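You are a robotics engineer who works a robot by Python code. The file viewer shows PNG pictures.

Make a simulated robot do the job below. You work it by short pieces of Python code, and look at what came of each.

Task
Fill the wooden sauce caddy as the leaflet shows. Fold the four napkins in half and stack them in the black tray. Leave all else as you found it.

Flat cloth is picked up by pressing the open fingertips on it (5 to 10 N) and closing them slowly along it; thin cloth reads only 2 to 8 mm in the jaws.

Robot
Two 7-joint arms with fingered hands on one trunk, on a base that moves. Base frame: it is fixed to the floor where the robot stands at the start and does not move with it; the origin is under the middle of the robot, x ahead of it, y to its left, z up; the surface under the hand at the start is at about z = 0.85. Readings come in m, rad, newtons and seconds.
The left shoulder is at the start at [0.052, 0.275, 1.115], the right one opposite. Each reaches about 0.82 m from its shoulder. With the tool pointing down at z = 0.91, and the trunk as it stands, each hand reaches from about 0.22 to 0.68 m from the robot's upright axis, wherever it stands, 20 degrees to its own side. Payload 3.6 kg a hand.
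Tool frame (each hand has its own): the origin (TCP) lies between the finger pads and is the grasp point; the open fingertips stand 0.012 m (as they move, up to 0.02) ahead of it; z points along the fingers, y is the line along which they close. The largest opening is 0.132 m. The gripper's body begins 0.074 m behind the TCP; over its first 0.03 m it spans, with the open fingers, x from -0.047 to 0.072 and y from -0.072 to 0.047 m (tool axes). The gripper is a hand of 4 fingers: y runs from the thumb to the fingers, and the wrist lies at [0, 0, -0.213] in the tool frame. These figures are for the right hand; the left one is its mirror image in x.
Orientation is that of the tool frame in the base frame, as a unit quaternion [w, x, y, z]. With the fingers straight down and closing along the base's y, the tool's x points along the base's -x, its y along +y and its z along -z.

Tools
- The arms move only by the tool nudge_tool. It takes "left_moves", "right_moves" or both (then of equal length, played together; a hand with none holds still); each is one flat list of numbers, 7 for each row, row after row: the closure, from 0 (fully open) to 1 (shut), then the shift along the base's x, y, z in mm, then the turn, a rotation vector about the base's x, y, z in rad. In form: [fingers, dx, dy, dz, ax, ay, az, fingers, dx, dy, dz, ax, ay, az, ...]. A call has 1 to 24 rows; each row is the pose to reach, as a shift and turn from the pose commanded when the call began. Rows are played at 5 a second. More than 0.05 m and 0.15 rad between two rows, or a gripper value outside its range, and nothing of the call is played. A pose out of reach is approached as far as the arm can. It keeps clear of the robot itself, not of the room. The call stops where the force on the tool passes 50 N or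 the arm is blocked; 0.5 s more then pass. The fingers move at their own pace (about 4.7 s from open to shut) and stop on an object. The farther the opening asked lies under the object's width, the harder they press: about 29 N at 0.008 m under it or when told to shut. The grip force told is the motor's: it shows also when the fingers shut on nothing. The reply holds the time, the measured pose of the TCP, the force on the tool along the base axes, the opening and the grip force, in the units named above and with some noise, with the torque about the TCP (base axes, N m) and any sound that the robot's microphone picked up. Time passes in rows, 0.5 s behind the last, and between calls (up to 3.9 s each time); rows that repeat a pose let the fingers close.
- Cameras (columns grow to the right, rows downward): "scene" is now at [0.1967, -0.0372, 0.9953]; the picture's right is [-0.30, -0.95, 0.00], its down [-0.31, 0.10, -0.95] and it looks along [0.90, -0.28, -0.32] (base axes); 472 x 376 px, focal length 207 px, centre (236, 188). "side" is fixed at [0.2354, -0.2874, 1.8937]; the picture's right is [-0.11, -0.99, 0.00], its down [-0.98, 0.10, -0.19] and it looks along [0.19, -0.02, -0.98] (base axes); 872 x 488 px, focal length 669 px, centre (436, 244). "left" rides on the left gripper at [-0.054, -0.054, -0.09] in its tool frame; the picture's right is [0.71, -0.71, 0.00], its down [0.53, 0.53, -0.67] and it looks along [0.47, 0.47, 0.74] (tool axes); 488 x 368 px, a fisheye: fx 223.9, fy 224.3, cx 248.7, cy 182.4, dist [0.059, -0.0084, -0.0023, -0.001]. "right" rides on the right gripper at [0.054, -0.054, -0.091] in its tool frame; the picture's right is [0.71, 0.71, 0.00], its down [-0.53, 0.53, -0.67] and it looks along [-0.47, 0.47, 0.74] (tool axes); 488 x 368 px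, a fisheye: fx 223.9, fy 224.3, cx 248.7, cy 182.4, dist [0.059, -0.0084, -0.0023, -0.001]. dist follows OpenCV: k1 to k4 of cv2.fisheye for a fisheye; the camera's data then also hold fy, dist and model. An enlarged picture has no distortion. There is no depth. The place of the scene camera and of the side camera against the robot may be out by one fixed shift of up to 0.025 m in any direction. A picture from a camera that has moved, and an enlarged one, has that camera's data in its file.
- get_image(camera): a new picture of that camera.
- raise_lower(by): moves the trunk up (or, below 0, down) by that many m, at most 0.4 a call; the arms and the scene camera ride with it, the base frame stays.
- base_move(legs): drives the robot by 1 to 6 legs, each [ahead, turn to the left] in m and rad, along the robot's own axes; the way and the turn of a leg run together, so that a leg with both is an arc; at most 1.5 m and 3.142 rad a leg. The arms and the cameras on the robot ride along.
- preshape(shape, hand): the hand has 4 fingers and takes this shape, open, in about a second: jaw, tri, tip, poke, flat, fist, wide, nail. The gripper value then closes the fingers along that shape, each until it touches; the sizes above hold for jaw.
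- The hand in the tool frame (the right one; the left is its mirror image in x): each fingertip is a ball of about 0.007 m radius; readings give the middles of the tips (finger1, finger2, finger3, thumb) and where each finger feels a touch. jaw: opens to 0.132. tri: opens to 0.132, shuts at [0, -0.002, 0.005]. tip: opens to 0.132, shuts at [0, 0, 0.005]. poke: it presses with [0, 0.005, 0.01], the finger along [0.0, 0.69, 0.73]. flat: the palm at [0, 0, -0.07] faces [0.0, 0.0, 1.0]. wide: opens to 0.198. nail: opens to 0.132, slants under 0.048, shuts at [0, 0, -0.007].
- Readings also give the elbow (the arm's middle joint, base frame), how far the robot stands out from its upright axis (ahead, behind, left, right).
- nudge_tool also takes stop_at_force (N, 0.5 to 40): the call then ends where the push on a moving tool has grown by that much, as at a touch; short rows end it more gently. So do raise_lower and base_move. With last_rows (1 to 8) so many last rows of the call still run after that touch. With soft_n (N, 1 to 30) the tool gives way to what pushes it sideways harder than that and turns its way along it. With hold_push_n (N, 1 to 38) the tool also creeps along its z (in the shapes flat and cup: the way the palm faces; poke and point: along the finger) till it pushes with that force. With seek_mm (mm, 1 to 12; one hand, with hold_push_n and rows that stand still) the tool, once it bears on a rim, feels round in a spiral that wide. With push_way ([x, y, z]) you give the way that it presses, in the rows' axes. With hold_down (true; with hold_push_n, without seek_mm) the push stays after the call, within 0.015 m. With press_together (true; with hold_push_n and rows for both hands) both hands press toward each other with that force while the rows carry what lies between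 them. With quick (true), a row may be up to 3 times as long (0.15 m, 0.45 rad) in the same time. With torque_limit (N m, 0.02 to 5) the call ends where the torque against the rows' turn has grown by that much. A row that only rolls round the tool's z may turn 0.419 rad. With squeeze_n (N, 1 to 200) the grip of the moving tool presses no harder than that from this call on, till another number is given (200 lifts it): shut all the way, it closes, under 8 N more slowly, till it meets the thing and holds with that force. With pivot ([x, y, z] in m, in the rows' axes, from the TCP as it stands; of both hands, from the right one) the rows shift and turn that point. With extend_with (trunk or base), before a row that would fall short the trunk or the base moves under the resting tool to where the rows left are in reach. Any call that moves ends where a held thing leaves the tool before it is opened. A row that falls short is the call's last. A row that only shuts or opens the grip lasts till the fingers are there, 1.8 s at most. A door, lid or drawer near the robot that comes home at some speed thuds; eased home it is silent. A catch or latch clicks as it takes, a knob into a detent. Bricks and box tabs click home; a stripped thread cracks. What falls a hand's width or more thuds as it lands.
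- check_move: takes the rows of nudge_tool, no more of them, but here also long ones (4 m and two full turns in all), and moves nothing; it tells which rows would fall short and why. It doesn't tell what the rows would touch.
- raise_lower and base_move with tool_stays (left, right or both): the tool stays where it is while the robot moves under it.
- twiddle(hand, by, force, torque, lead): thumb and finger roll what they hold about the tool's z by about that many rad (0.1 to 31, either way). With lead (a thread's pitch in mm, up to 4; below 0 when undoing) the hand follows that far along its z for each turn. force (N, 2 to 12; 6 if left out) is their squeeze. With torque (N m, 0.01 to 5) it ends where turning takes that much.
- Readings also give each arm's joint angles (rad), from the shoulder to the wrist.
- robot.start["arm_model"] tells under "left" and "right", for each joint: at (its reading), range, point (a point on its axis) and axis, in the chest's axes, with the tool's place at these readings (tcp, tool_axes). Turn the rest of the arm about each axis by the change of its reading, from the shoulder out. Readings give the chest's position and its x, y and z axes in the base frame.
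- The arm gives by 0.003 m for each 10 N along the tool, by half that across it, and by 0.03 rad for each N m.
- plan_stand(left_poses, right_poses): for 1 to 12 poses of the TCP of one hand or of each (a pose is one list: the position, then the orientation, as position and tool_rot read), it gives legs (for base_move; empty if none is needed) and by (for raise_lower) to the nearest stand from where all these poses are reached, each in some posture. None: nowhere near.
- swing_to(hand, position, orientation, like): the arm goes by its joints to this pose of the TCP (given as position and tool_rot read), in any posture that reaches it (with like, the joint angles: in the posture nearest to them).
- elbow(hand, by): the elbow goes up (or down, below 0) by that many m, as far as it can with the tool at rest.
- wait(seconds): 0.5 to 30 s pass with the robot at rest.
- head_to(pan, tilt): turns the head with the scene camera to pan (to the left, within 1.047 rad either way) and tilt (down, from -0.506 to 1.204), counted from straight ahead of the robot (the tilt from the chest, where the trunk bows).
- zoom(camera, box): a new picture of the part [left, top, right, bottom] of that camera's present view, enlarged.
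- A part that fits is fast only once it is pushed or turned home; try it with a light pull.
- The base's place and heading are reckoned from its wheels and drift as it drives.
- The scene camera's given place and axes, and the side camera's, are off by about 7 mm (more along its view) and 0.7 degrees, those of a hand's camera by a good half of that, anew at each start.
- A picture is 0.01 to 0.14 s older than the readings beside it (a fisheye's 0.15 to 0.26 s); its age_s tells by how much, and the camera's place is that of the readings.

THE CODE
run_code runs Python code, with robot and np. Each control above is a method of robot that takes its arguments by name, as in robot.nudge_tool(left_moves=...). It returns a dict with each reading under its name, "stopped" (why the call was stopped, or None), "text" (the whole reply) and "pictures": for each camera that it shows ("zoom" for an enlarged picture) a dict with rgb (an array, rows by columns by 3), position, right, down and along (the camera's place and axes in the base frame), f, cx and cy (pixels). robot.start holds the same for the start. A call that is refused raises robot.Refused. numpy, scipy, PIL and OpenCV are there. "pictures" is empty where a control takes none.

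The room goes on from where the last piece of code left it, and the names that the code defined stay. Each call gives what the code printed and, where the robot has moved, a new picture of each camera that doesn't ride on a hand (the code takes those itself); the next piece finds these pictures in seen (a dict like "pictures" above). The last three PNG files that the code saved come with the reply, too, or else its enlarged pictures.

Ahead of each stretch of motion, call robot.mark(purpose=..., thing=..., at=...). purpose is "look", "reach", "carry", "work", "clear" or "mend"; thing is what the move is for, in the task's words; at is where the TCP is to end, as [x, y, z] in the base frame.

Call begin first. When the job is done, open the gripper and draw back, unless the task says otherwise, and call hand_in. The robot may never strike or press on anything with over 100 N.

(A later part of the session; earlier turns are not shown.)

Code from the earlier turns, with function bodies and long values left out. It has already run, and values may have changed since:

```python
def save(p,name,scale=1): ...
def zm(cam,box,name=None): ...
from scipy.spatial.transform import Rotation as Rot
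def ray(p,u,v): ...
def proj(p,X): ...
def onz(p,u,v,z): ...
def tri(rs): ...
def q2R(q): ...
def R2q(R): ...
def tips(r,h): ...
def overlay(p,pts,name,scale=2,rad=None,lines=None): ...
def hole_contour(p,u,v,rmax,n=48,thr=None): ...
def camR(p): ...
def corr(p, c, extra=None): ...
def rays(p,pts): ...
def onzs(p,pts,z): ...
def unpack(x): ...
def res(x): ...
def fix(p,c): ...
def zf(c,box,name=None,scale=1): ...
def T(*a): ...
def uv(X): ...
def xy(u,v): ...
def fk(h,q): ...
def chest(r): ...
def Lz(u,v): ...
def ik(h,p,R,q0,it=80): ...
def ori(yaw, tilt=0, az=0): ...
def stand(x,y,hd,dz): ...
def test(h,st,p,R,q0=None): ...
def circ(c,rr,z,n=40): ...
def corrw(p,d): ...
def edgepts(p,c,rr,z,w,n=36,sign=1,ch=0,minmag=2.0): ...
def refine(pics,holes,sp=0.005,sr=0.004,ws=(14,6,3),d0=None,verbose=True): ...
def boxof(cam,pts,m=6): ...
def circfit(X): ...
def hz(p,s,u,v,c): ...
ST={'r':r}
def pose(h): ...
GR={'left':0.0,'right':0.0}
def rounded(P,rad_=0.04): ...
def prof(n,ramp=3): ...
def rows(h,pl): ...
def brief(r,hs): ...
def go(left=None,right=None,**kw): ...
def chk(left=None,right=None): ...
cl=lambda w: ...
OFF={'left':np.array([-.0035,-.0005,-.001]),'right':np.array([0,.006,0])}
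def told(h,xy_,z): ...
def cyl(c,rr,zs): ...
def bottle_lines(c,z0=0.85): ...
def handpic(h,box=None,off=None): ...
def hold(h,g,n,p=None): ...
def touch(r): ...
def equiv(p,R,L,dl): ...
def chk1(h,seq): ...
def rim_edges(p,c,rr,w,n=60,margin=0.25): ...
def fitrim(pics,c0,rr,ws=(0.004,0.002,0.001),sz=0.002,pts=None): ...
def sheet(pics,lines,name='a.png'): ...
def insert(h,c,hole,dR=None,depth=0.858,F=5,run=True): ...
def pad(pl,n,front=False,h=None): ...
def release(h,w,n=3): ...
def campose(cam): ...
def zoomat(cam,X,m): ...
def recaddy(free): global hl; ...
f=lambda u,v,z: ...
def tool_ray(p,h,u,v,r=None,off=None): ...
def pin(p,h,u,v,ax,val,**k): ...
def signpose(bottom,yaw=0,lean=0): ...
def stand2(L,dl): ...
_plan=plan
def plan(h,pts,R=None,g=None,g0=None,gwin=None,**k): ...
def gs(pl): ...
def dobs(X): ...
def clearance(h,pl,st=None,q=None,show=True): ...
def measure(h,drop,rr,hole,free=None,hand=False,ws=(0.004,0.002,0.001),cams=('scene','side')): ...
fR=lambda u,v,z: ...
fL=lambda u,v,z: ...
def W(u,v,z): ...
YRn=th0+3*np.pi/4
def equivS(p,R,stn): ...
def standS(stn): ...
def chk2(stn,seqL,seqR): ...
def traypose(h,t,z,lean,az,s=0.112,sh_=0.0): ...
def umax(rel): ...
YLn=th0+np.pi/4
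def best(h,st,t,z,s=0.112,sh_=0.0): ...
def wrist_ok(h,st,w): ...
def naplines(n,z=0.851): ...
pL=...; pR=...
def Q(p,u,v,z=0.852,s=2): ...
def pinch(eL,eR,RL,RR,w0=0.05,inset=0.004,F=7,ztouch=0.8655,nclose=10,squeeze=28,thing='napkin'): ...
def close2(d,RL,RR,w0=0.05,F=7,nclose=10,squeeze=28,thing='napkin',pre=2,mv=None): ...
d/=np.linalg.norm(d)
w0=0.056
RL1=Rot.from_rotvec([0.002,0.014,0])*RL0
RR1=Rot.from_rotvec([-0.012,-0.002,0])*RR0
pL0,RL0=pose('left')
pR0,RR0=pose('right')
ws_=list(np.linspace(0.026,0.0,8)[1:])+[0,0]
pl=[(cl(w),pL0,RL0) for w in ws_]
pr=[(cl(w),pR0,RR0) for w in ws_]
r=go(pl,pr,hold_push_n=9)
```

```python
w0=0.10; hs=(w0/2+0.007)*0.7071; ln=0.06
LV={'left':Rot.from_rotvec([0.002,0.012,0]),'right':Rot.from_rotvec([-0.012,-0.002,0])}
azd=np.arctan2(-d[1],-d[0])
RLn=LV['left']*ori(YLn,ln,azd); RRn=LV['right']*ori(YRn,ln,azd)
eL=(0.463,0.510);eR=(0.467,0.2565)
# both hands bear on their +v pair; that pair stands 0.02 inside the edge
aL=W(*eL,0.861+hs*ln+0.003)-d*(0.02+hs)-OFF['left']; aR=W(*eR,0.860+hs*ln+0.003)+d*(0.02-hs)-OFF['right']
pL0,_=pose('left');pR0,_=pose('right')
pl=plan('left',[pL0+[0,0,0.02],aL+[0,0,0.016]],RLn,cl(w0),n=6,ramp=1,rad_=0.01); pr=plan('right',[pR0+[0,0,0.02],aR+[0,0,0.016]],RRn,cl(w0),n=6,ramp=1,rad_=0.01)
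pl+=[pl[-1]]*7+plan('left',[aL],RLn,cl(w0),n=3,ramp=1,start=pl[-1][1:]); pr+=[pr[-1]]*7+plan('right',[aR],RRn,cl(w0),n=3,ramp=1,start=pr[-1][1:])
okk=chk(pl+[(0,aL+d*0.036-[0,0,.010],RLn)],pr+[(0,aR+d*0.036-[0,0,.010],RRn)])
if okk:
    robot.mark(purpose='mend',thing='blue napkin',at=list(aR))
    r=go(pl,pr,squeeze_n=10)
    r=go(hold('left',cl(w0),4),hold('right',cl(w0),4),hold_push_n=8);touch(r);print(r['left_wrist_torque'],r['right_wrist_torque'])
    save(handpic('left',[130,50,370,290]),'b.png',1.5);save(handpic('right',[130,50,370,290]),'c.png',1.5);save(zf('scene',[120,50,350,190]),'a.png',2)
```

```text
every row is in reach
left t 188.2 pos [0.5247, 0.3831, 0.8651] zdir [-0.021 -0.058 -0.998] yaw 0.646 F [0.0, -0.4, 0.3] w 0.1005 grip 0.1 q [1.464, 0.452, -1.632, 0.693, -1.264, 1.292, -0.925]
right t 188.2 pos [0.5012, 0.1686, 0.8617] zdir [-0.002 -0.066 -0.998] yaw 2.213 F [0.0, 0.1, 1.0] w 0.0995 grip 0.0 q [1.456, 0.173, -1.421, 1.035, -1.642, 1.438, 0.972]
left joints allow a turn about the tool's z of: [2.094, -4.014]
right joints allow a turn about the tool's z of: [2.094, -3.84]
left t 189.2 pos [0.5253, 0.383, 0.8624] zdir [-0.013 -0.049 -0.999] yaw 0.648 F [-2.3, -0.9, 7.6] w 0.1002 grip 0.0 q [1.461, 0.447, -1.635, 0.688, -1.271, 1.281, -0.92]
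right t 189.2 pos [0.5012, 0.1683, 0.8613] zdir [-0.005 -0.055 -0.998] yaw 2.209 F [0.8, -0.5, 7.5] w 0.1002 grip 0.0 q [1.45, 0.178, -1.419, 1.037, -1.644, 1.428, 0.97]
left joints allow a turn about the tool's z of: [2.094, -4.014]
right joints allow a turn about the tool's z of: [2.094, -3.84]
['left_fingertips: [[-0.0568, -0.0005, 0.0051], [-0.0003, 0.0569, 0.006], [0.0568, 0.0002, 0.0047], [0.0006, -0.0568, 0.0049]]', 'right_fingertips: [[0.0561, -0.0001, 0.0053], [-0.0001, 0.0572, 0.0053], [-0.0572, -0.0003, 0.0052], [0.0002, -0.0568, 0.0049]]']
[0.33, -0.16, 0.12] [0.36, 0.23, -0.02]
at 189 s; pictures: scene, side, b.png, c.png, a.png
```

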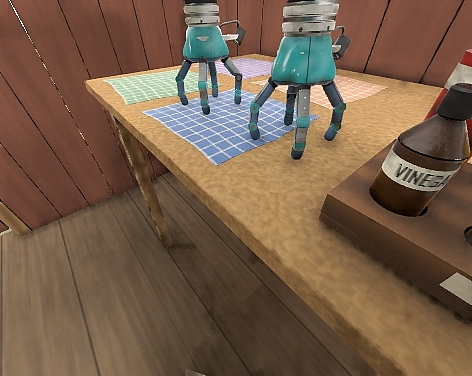

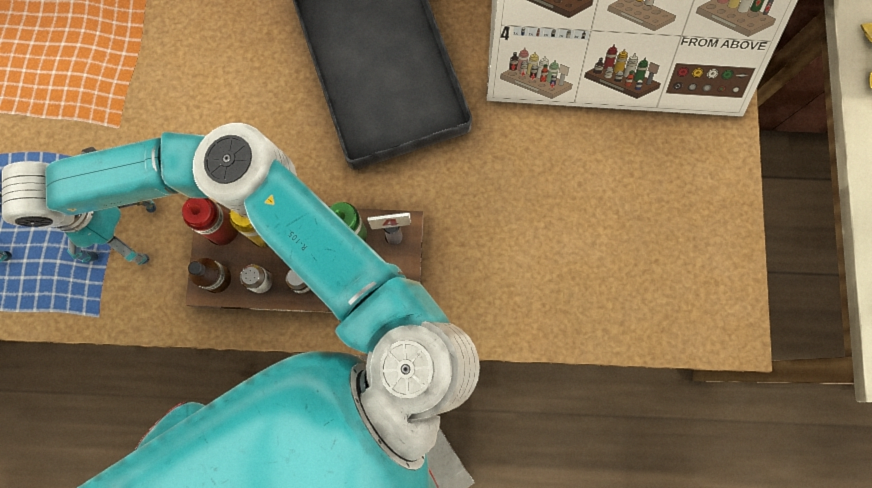

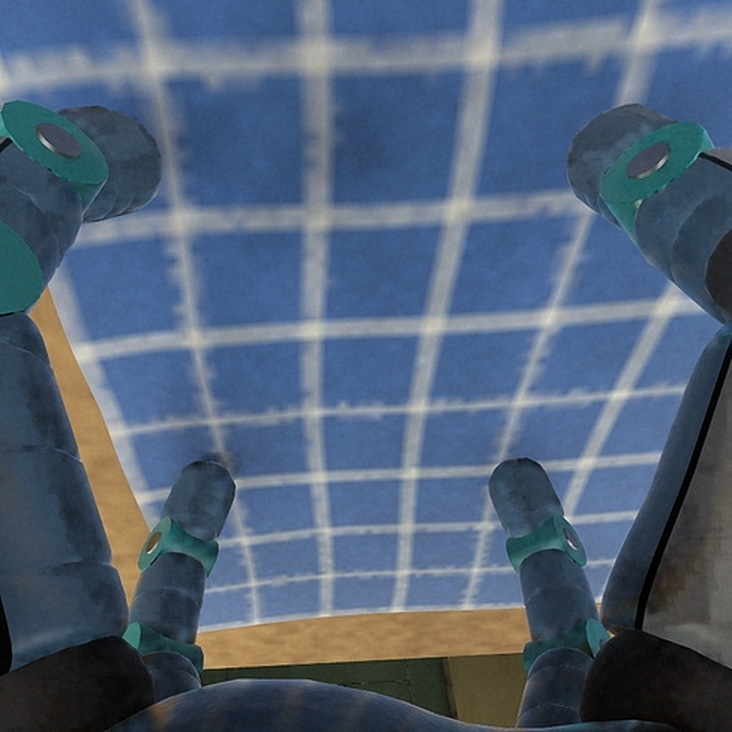

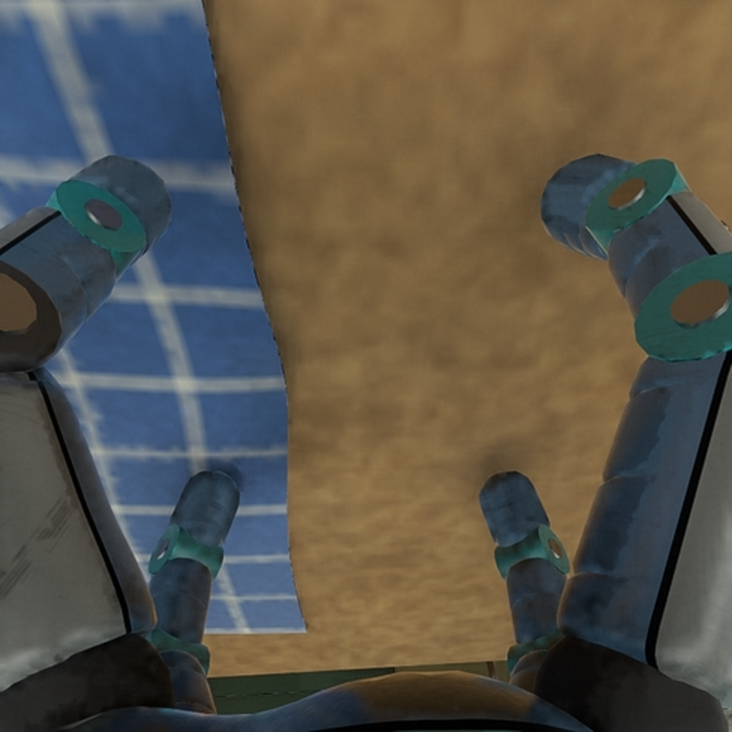

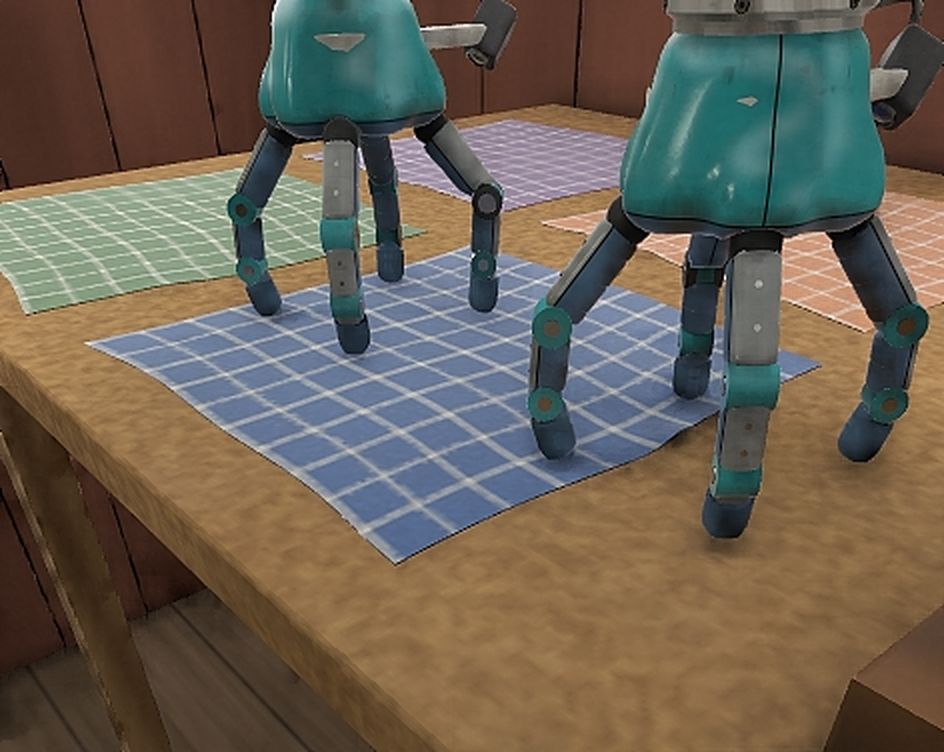

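```python
import inspect
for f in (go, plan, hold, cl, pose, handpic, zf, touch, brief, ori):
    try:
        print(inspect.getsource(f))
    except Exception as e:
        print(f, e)
print(d, w0, GR, OFF)
print(ST['r']['text'])
```

```text
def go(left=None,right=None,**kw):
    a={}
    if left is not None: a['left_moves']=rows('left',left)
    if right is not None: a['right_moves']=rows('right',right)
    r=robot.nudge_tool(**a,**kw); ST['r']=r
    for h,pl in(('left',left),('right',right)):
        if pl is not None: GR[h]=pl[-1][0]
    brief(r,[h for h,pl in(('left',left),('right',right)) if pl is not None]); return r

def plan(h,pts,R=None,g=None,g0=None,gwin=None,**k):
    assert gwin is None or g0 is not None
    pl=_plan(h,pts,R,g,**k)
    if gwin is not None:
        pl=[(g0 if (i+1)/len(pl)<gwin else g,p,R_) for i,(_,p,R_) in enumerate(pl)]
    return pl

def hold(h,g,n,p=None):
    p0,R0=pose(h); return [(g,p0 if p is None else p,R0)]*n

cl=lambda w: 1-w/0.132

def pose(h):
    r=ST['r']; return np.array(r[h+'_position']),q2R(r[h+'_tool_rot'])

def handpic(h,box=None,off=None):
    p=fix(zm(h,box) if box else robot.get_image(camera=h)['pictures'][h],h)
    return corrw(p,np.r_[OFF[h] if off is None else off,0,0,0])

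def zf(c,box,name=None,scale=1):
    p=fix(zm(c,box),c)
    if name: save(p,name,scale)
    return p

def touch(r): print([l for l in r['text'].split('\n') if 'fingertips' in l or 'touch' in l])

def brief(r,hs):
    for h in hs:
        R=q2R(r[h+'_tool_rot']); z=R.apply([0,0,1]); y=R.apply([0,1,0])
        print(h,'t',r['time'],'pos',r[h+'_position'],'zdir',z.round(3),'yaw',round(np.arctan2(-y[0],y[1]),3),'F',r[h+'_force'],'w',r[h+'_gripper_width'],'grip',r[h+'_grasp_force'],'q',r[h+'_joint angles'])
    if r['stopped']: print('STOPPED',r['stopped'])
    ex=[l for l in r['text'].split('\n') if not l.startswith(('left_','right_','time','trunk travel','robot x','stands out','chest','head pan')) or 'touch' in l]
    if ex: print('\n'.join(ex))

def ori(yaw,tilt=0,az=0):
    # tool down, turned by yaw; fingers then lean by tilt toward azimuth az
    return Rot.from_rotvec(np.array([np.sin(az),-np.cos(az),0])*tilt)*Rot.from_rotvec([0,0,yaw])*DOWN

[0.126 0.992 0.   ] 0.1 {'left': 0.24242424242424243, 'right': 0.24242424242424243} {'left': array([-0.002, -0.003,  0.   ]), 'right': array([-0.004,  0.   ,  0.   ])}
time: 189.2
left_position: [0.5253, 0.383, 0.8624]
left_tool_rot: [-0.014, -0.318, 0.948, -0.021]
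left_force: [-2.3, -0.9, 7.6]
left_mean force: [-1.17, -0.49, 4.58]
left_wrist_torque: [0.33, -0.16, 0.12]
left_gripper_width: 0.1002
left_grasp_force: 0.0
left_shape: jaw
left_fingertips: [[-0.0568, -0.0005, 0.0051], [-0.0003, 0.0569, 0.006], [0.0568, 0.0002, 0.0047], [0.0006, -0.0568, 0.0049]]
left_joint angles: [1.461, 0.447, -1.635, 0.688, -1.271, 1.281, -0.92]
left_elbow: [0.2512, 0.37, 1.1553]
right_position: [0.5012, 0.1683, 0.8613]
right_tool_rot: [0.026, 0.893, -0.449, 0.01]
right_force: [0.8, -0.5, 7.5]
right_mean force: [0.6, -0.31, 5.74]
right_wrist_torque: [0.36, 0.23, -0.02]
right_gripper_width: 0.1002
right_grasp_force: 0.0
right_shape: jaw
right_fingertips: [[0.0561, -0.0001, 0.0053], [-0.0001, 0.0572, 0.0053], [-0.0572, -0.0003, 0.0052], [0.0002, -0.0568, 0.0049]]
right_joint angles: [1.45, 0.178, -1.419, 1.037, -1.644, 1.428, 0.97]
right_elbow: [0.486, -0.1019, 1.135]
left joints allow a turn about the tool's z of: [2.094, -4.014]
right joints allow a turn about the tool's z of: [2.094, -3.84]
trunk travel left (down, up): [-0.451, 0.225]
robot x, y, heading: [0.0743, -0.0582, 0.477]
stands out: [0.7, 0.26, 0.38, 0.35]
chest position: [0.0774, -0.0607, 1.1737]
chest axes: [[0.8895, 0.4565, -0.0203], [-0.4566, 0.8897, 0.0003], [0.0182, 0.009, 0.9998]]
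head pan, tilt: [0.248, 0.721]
at 189 s; pictures: none, as the robot has not moved
```

```python
pL=handpic('left'); save(pL,'hl',2)
pR=handpic('right'); save(pR,'hr',2)
ps=zf('scene',[120,50,350,190],'sc')
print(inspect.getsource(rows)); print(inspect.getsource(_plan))
```

```text
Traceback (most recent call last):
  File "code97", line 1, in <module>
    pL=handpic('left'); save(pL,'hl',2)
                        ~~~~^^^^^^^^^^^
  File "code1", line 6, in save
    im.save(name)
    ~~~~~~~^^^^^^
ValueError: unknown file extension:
at 189 s; pictures: none, as the robot has not moved
```

```python
pL=handpic('left'); save(pL,'hl.png',2)
pR=handpic('right'); save(pR,'hr.png',2)
ps=zf('scene',[120,50,350,190],'sc.png')
```

```text
at 189 s; pictures: hl.png, hr.png, sc.png
```

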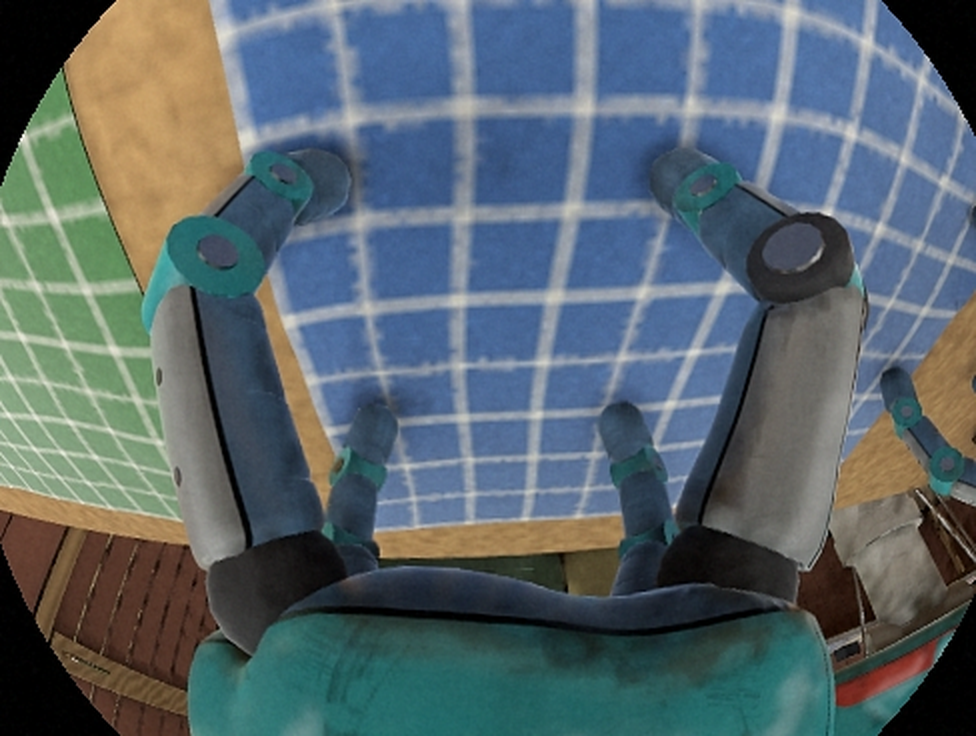

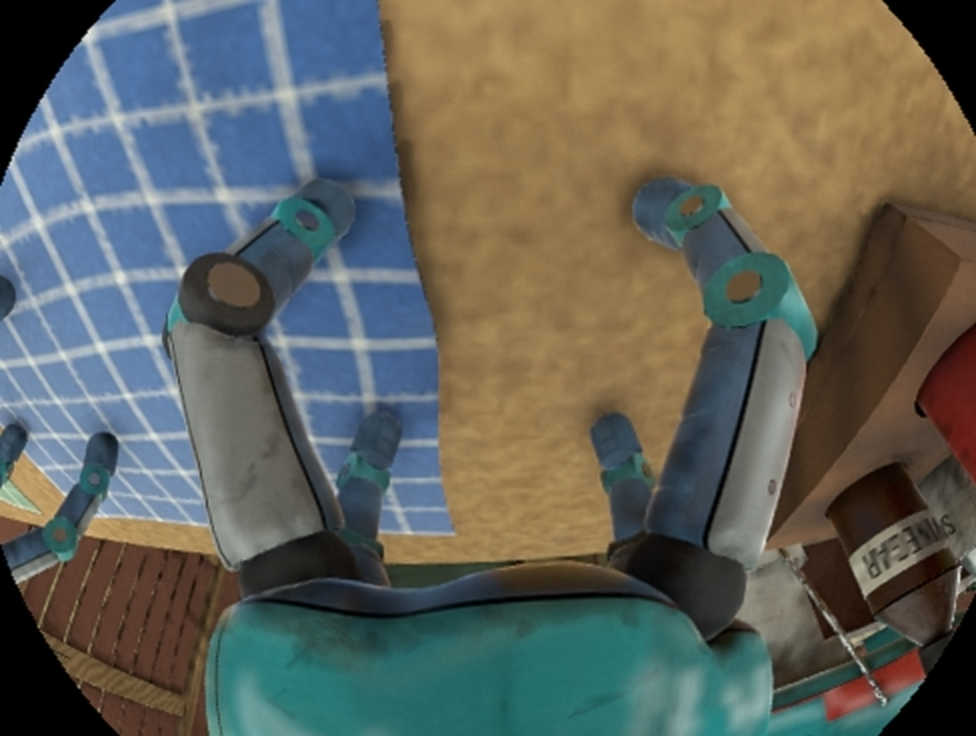

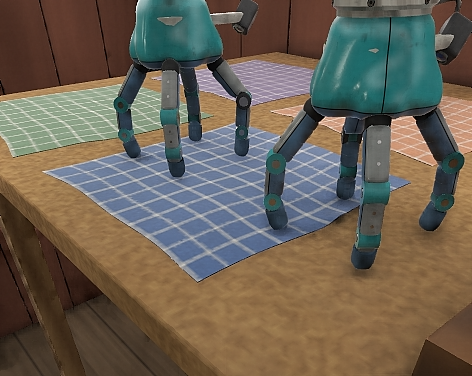

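```python
def sweep(h,n=18,tot=0.035,dz=-0.0024,extra=3,dd=None):
    p0,R0=pose(h); dd=d if dd is None else dd
    pl=[]
    for i in range(n+extra):
        f=min(1,(i+1)/n)
        pl.append((1.0,p0+dd*tot*f+np.array([0,0,dz*f]),R0))
    return pl
pl_,pr_=sweep('left'),sweep('right')
robot.mark(purpose='work',thing='blue napkin',at=[float(x) for x in pl_[-1][1]])
r=go(pl_,pr_,hold_push_n=8,squeeze_n=20)
print(r['left_wrist_torque'],r['right_wrist_torque'],r['left_fingertips'],r['right_fingertips'])
pL=handpic('left'); save(pL,'hl.png',2)
pR=handpic('right'); save(pR,'hr.png',2)
ps=zf('scene',[120,50,350,190],'sc.png',2)
```

```text
left t 193.9 pos [0.5305, 0.4164, 0.863] zdir [-0.013 -0.055 -0.998] yaw 0.644 F [0.9, -2.2, 8.1] w 0.0 grip 0.1 q [1.436, 0.326, -1.602, 0.326, -1.239, 1.356, -1.162]
right t 193.9 pos [0.5047, 0.2028, 0.8633] zdir [-0.003 -0.068 -0.998] yaw 2.213 F [-0.6, -0.2, 8.6] w 0.0162 grip 0.1 q [1.494, 0.002, -1.405, 0.714, -1.62, 1.443, 0.824]
left joints allow a turn about the tool's z of: [1.745, -4.189]
right joints allow a turn about the tool's z of: [2.094, -3.84]
[0.04, -0.03, -0.02] [-0.01, 0.03, 0.0] [[-0.0146, -0.0001, 0.0054], [-0.0004, 0.0137, 0.0068], [0.0082, 0.0005, 0.0063], [0.0, -0.0041, 0.007]] [[0.0067, 0.0005, 0.0099], [-0.0002, 0.0062, 0.0102], [-0.0166, 0.0004, 0.0053], [0.0003, -0.0222, 0.0052]]
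at 195 s; pictures: scene, side, hl.png, hr.png, sc.png
```

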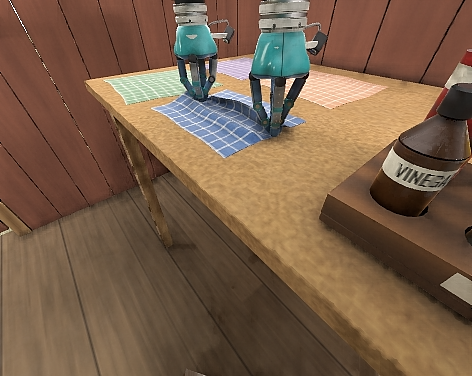

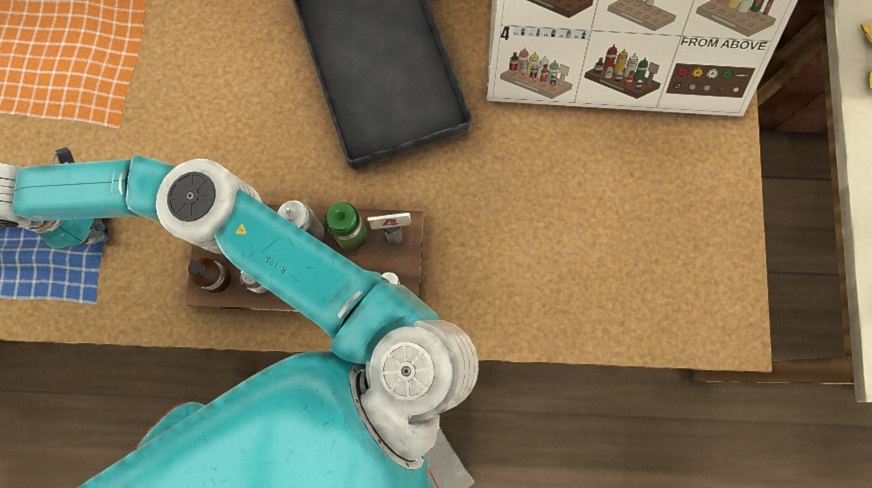

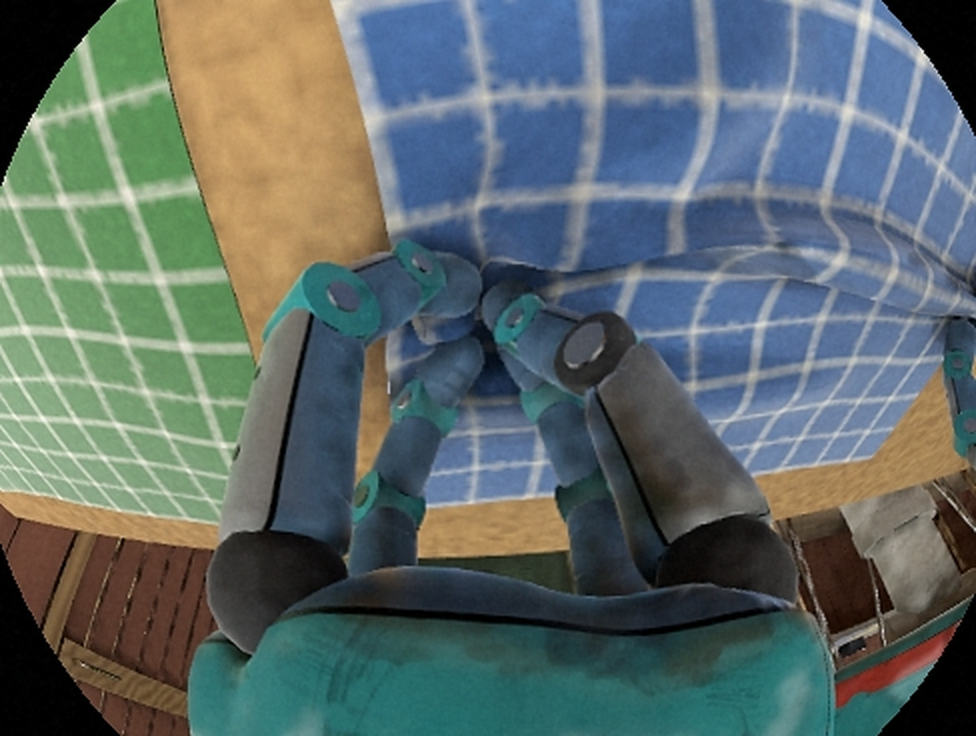

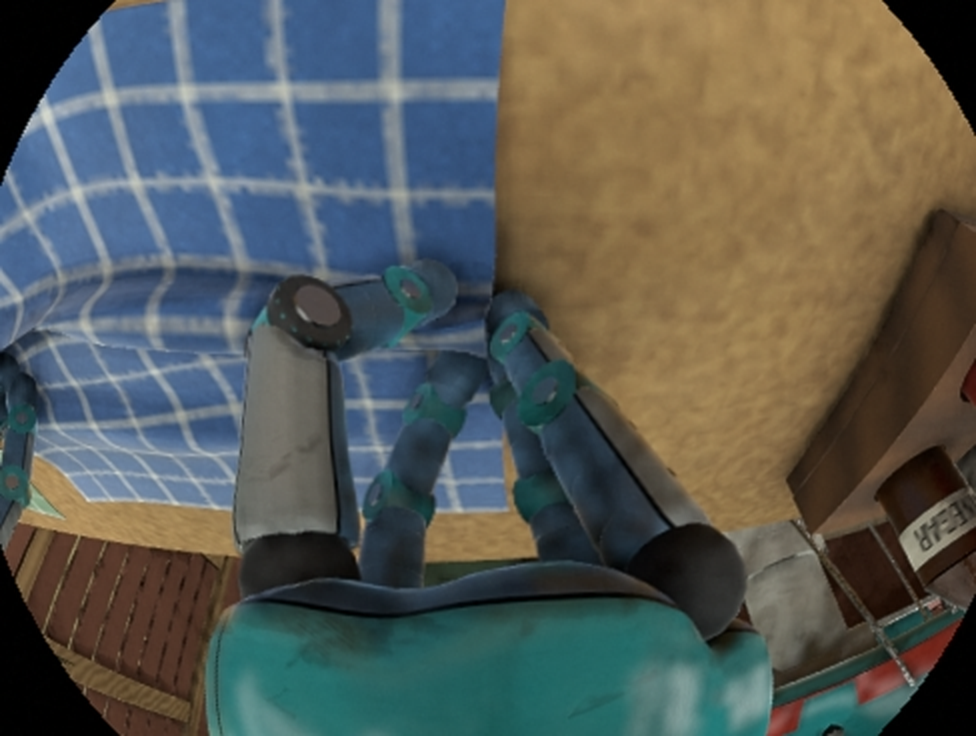

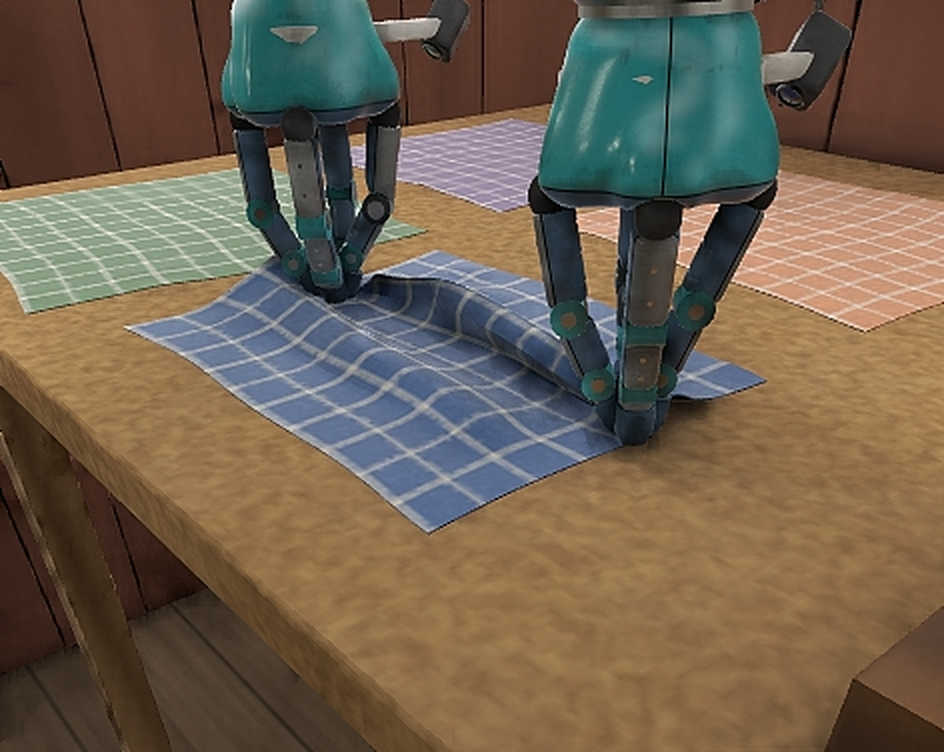

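```python
print(ST['r']['text'])
p=handpic('left',[180,105,300,215]); save(p,'hl.png',2)
p=handpic('right',[180,105,300,215]); save(p,'hr.png',2)
ps=zf('scene',[180,80,300,150],'sc.png',2)
```

```text
time: 193.9
left_position: [0.5305, 0.4164, 0.863]
left_tool_rot: [-0.015, -0.316, 0.948, -0.024]
left_force: [0.9, -2.2, 8.1]
left_mean force: [0.71, -1.99, 9.5]
left_wrist_torque: [0.04, -0.03, -0.02]
left_gripper_width: 0.0
left_grasp_force: 0.1
left_shape: jaw
left_fingertips: [[-0.0146, -0.0001, 0.0054], [-0.0004, 0.0137, 0.0068], [0.0082, 0.0005, 0.0063], [0.0, -0.0041, 0.007]]
left_joint angles: [1.436, 0.326, -1.602, 0.326, -1.239, 1.356, -1.162]
left_elbow: [0.2649, 0.3388, 1.1381]
right_position: [0.5047, 0.2028, 0.8633]
right_tool_rot: [0.031, 0.894, -0.447, 0.014]
right_force: [-0.6, -0.2, 8.6]
right_mean force: [-1.7, -1.36, 10.94]
right_wrist_torque: [-0.01, 0.03, 0.0]
right_gripper_width: 0.0162
right_grasp_force: 0.1
right_shape: jaw
right_fingertips: [[0.0067, 0.0005, 0.0099], [-0.0002, 0.0062, 0.0102], [-0.0166, 0.0004, 0.0053], [0.0003, -0.0222, 0.0052]]
right_joint angles: [1.494, 0.002, -1.405, 0.714, -1.62, 1.443, 0.824]
right_elbow: [0.4469, -0.06, 1.1341]
left joints allow a turn about the tool's z of: [1.745, -4.189]
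right joints allow a turn about the tool's z of: [2.094, -3.84]
trunk travel left (down, up): [-0.451, 0.225]
robot x, y, heading: [0.0743, -0.0582, 0.477]
stands out: [0.72, 0.26, 0.35, 0.36]
chest position: [0.0774, -0.0609, 1.1736]
chest axes: [[0.8895, 0.4566, -0.0202], [-0.4566, 0.8897, 0.0004], [0.0182, 0.0089, 0.9998]]
head pan, tilt: [0.248, 0.721]
at 195 s; pictures: hl.png, hr.png, sc.png
```

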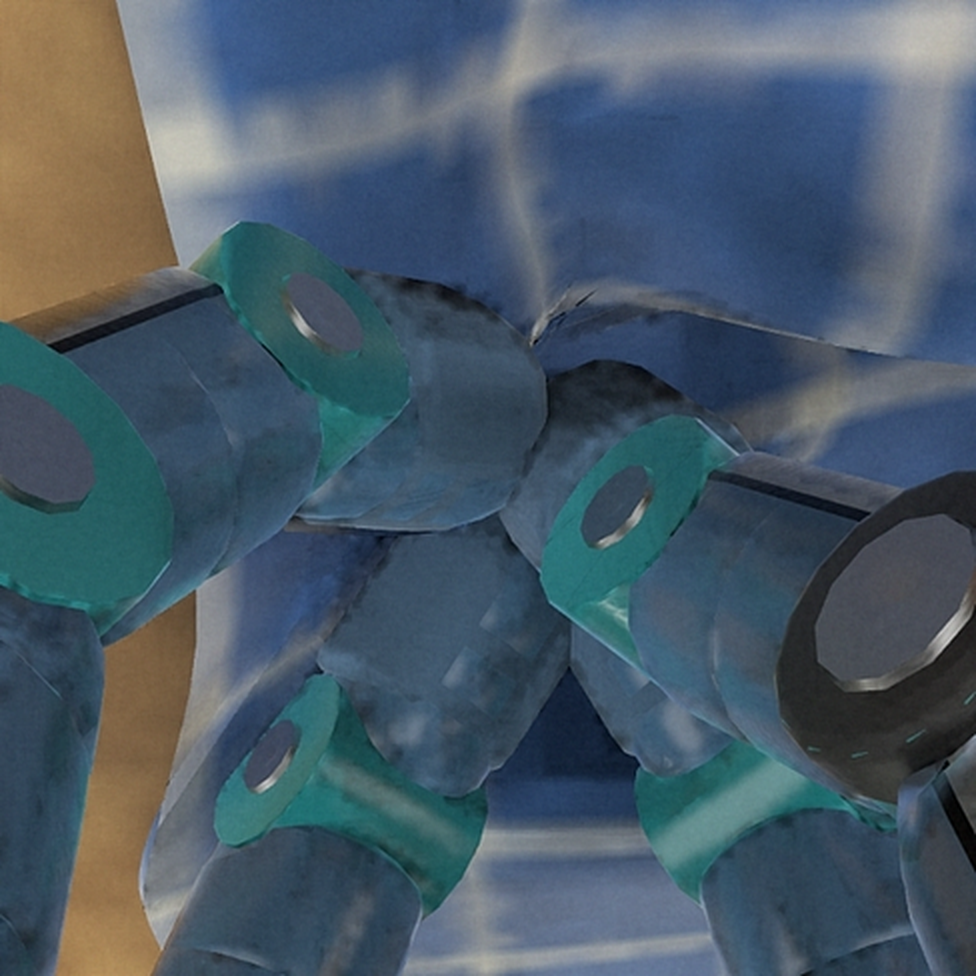

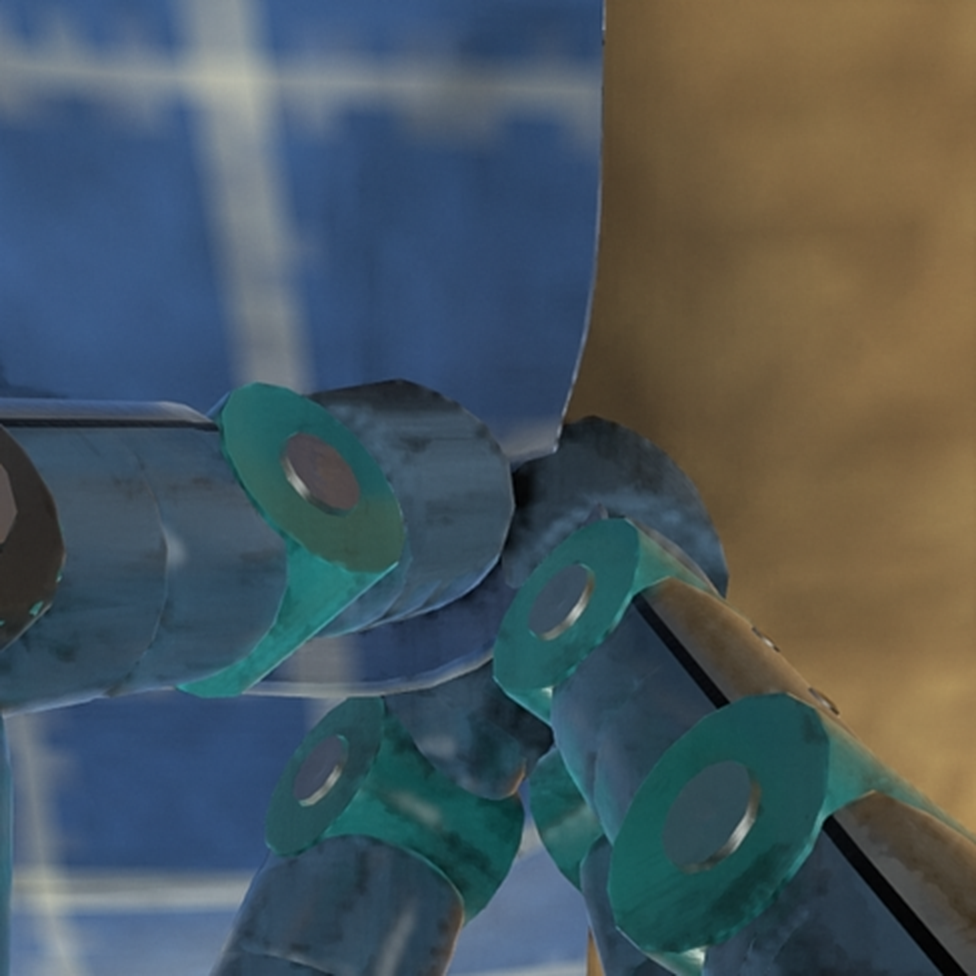

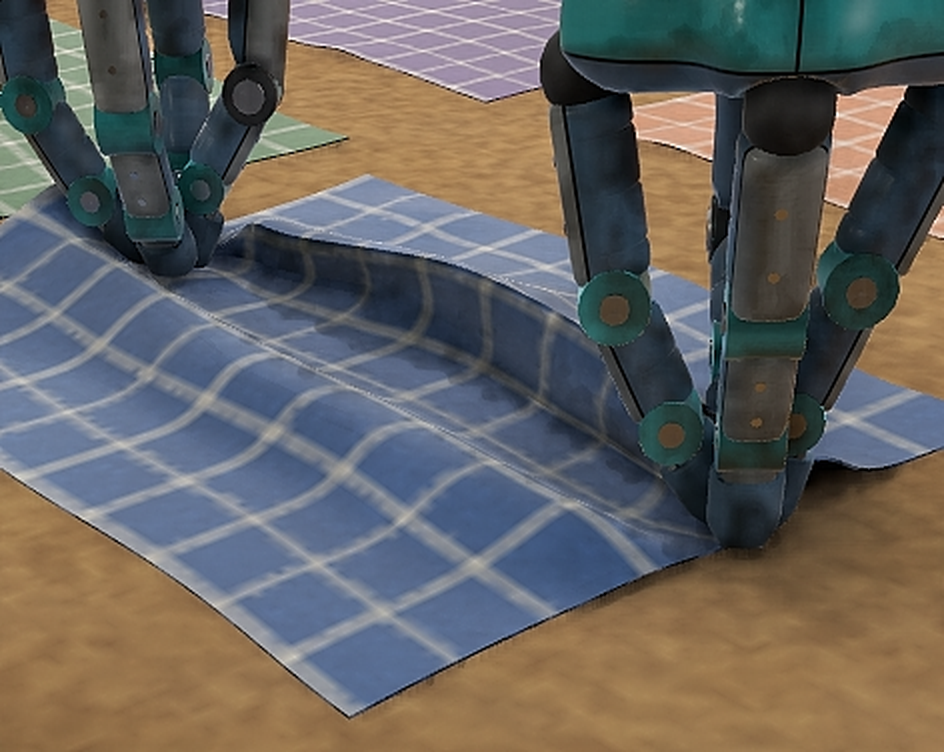

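```python
def lift(h,zs,g=1.0):
    p0,R0=pose(h)
    return [(g,p0+np.array([0,0,z]),R0) for z in zs]
zs=[0,0.001,0.003,0.007,0.014,0.024,0.034,0.04]
pl_,pr_=lift('left',zs),lift('right',zs)
robot.mark(purpose='work',thing='blue napkin',at=[float(x) for x in pl_[-1][1]])
r=go(pl_,pr_,squeeze_n=25)
print(r['left_wrist_torque'],r['right_wrist_torque'],r['left_fingertips'],r['right_fingertips'])
pL=handpic('left'); save(pL,'hl.png',2)
pR=handpic('right'); save(pR,'hr.png',2)
ps=zf('scene',[120,50,350,190],'sc.png',2)
```

```text
left t 197.7 pos [0.5299, 0.4174, 0.8987] zdir [-0.019 -0.057 -0.998] yaw 0.646 F [0.1, -0.6, 0.6] w 0.0 grip 25.2 q [1.496, 0.433, -1.602, 0.513, -1.241, 1.386, -1.068]
right t 197.7 pos [0.5059, 0.2027, 0.8988] zdir [-0.004 -0.07  -0.998] yaw 2.21 F [0.2, 0.1, -0.3] w 0.0085 grip 24.6 q [1.548, 0.054, -1.379, 0.796, -1.593, 1.496, 0.864]
left joints allow a turn about the tool's z of: [1.92, -4.014]
right joints allow a turn about the tool's z of: [2.094, -3.84]
[0.04, 0.02, -0.01] [0.04, 0.0, 0.0] [[-0.0104, -0.0006, 0.0049], [0.0004, 0.0063, 0.0042], [0.0068, 0.0004, 0.0056], [-0.0001, -0.0022, 0.0061]] [[0.0039, 0.0, 0.0092], [-0.0002, 0.0062, 0.0102], [-0.0029, 0.0002, 0.0079], [0.0, -0.0132, 0.0006]]
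at 198 s; pictures: scene, side, hl.png, hr.png, sc.png
```

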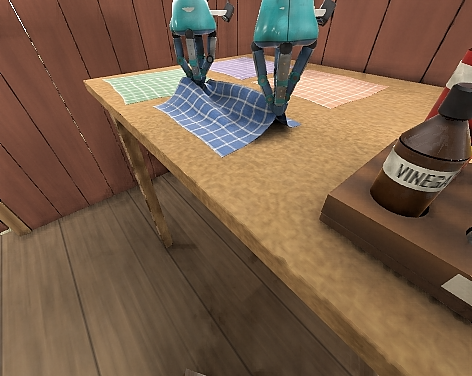

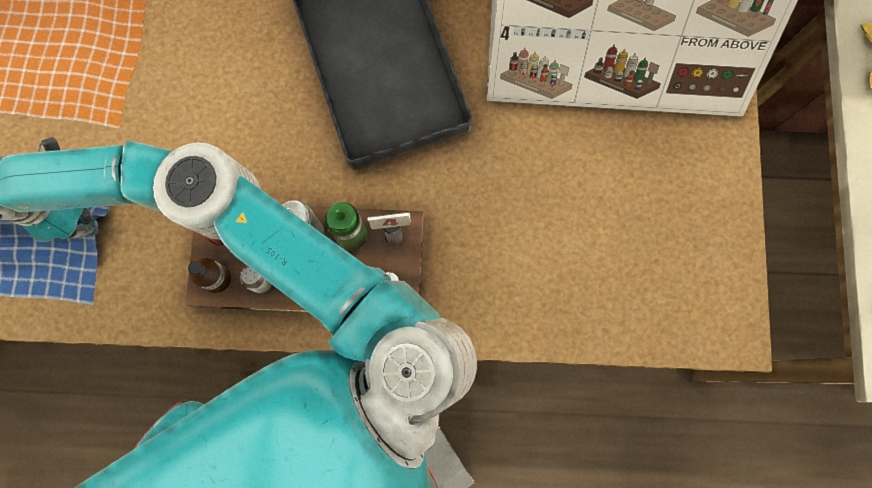

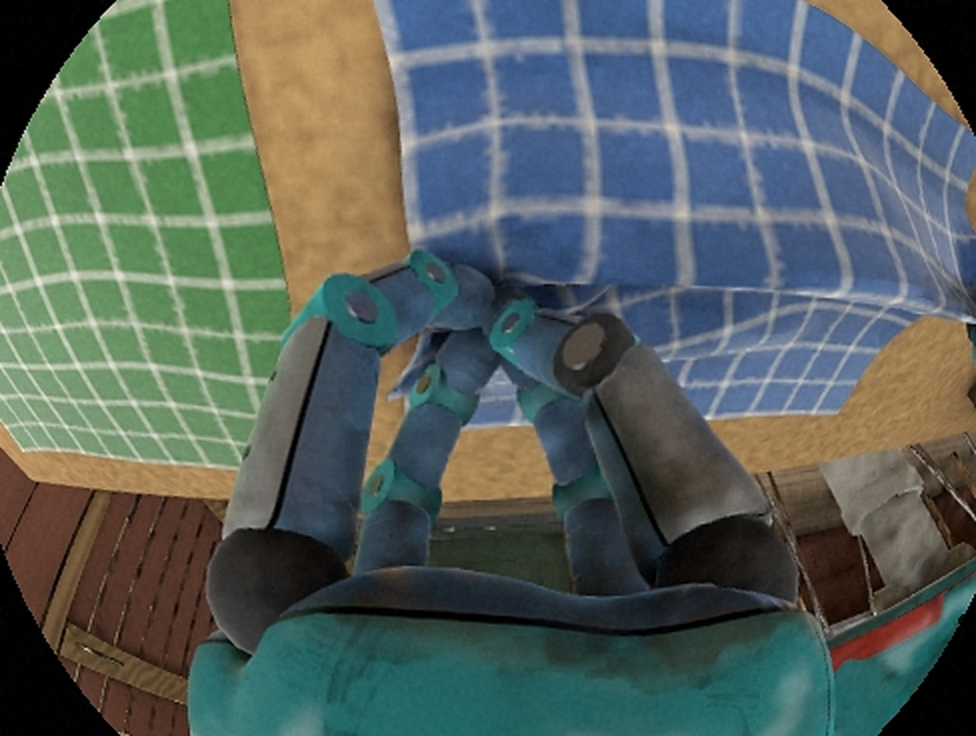

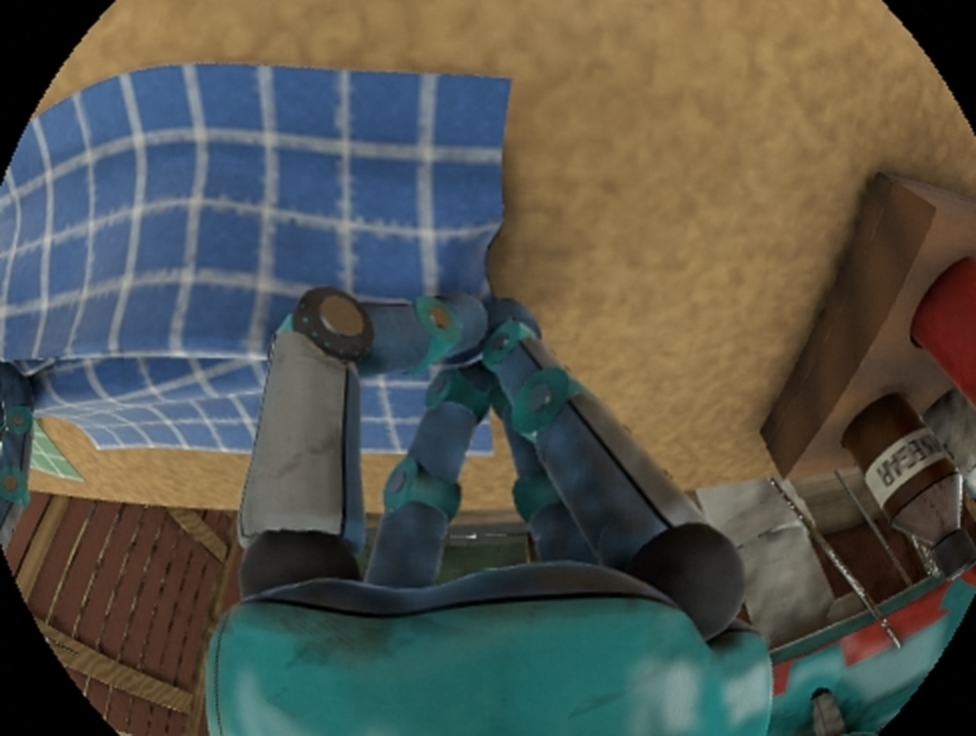

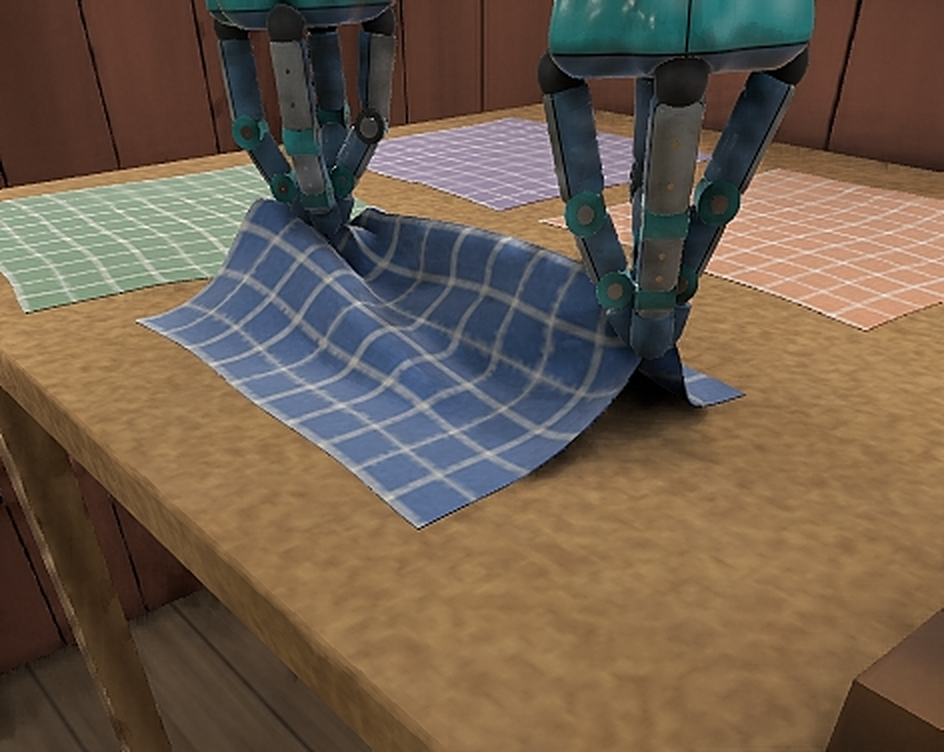

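```python
pLn,RL=pose('left'); pRn,RR=pose('right')
print(uv(pLn),uv(pRn),np.linalg.norm(pLn-pRn))
for dz in (0.15,0.22,0.29):
    print(dz); chk([(1,pLn+[0,0,dz],RL)],[(1,pRn+[0,0,dz],RR)])
for T_ in ((0.12,-0.19,-0.22),(0.11,-0.15,-0.3),(0.13,-0.2,-0.15)):
    st=standS(T_); print(T_,umax(T_[2]))
    for t,z in((-0.06,1.05),(-0.06,0.99),(0,0.93),(0.05,0.88)):
        print('  ',t,z,best('left',st,t,z,s=0.108),best('right',st,t,z,s=0.108))
```

```text
[0.4655 0.4881] [0.4721 0.2722] 0.21603726530392853
0.15
every row is in reach
0.22
every row is in reach
0.29
left hand would fall short: row 1 (row 1: the arm is stretched; short by 0.073 m and 0.0 rad; the last pose is in reach with the trunk moved by 0.1 m; with extend_with the robot looks for a place from which the rows are in reach)
right hand would fall short: row 1 (row 1: the arm would meet the robot's body; short by 0.048 m and 0.0 rad; the last pose is in reach with the trunk moved by 0.1 m; with extend_with the robot looks for a place from which the rows are in reach)
(0.12, -0.19, -0.22) 0.1200960791407352
   -0.06 1.05 (0.64, -0.35) (0.24, 0.35)
   -0.06 0.99 (0.64, -0.3) (0.24, 0.35)
   0 0.93 (0.44, -0.25) (0.28, 0.7)
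   0.05 0.88 (0.32, -0.2) (0.44, 0.85)
(0.11, -0.15, -0.3) 0.11029970579348489
   -0.06 1.05 (0.64, -0.4) (0.32, 0.25)
   -0.06 0.99 (0.64, -0.4) (0.32, 0.3)
   0 0.93 (0.44, -0.3) (0.36, 0.6)
   0.05 0.88 (0.32, -0.25) (0.48, 0.75)
(0.13, -0.2, -0.15) 0.12949351406221882
   -0.06 1.05 (0.68, -0.35) (0.12, 0.4)
   -0.06 0.99 (0.68, -0.3) (0.12, 0.4)
   0 0.93 (0.48, -0.25) (0.16, 0.65)
   0.05 0.88 (0.36, -0.2) (0.28, 0.85)
at 198 s; pictures: scene, side
```

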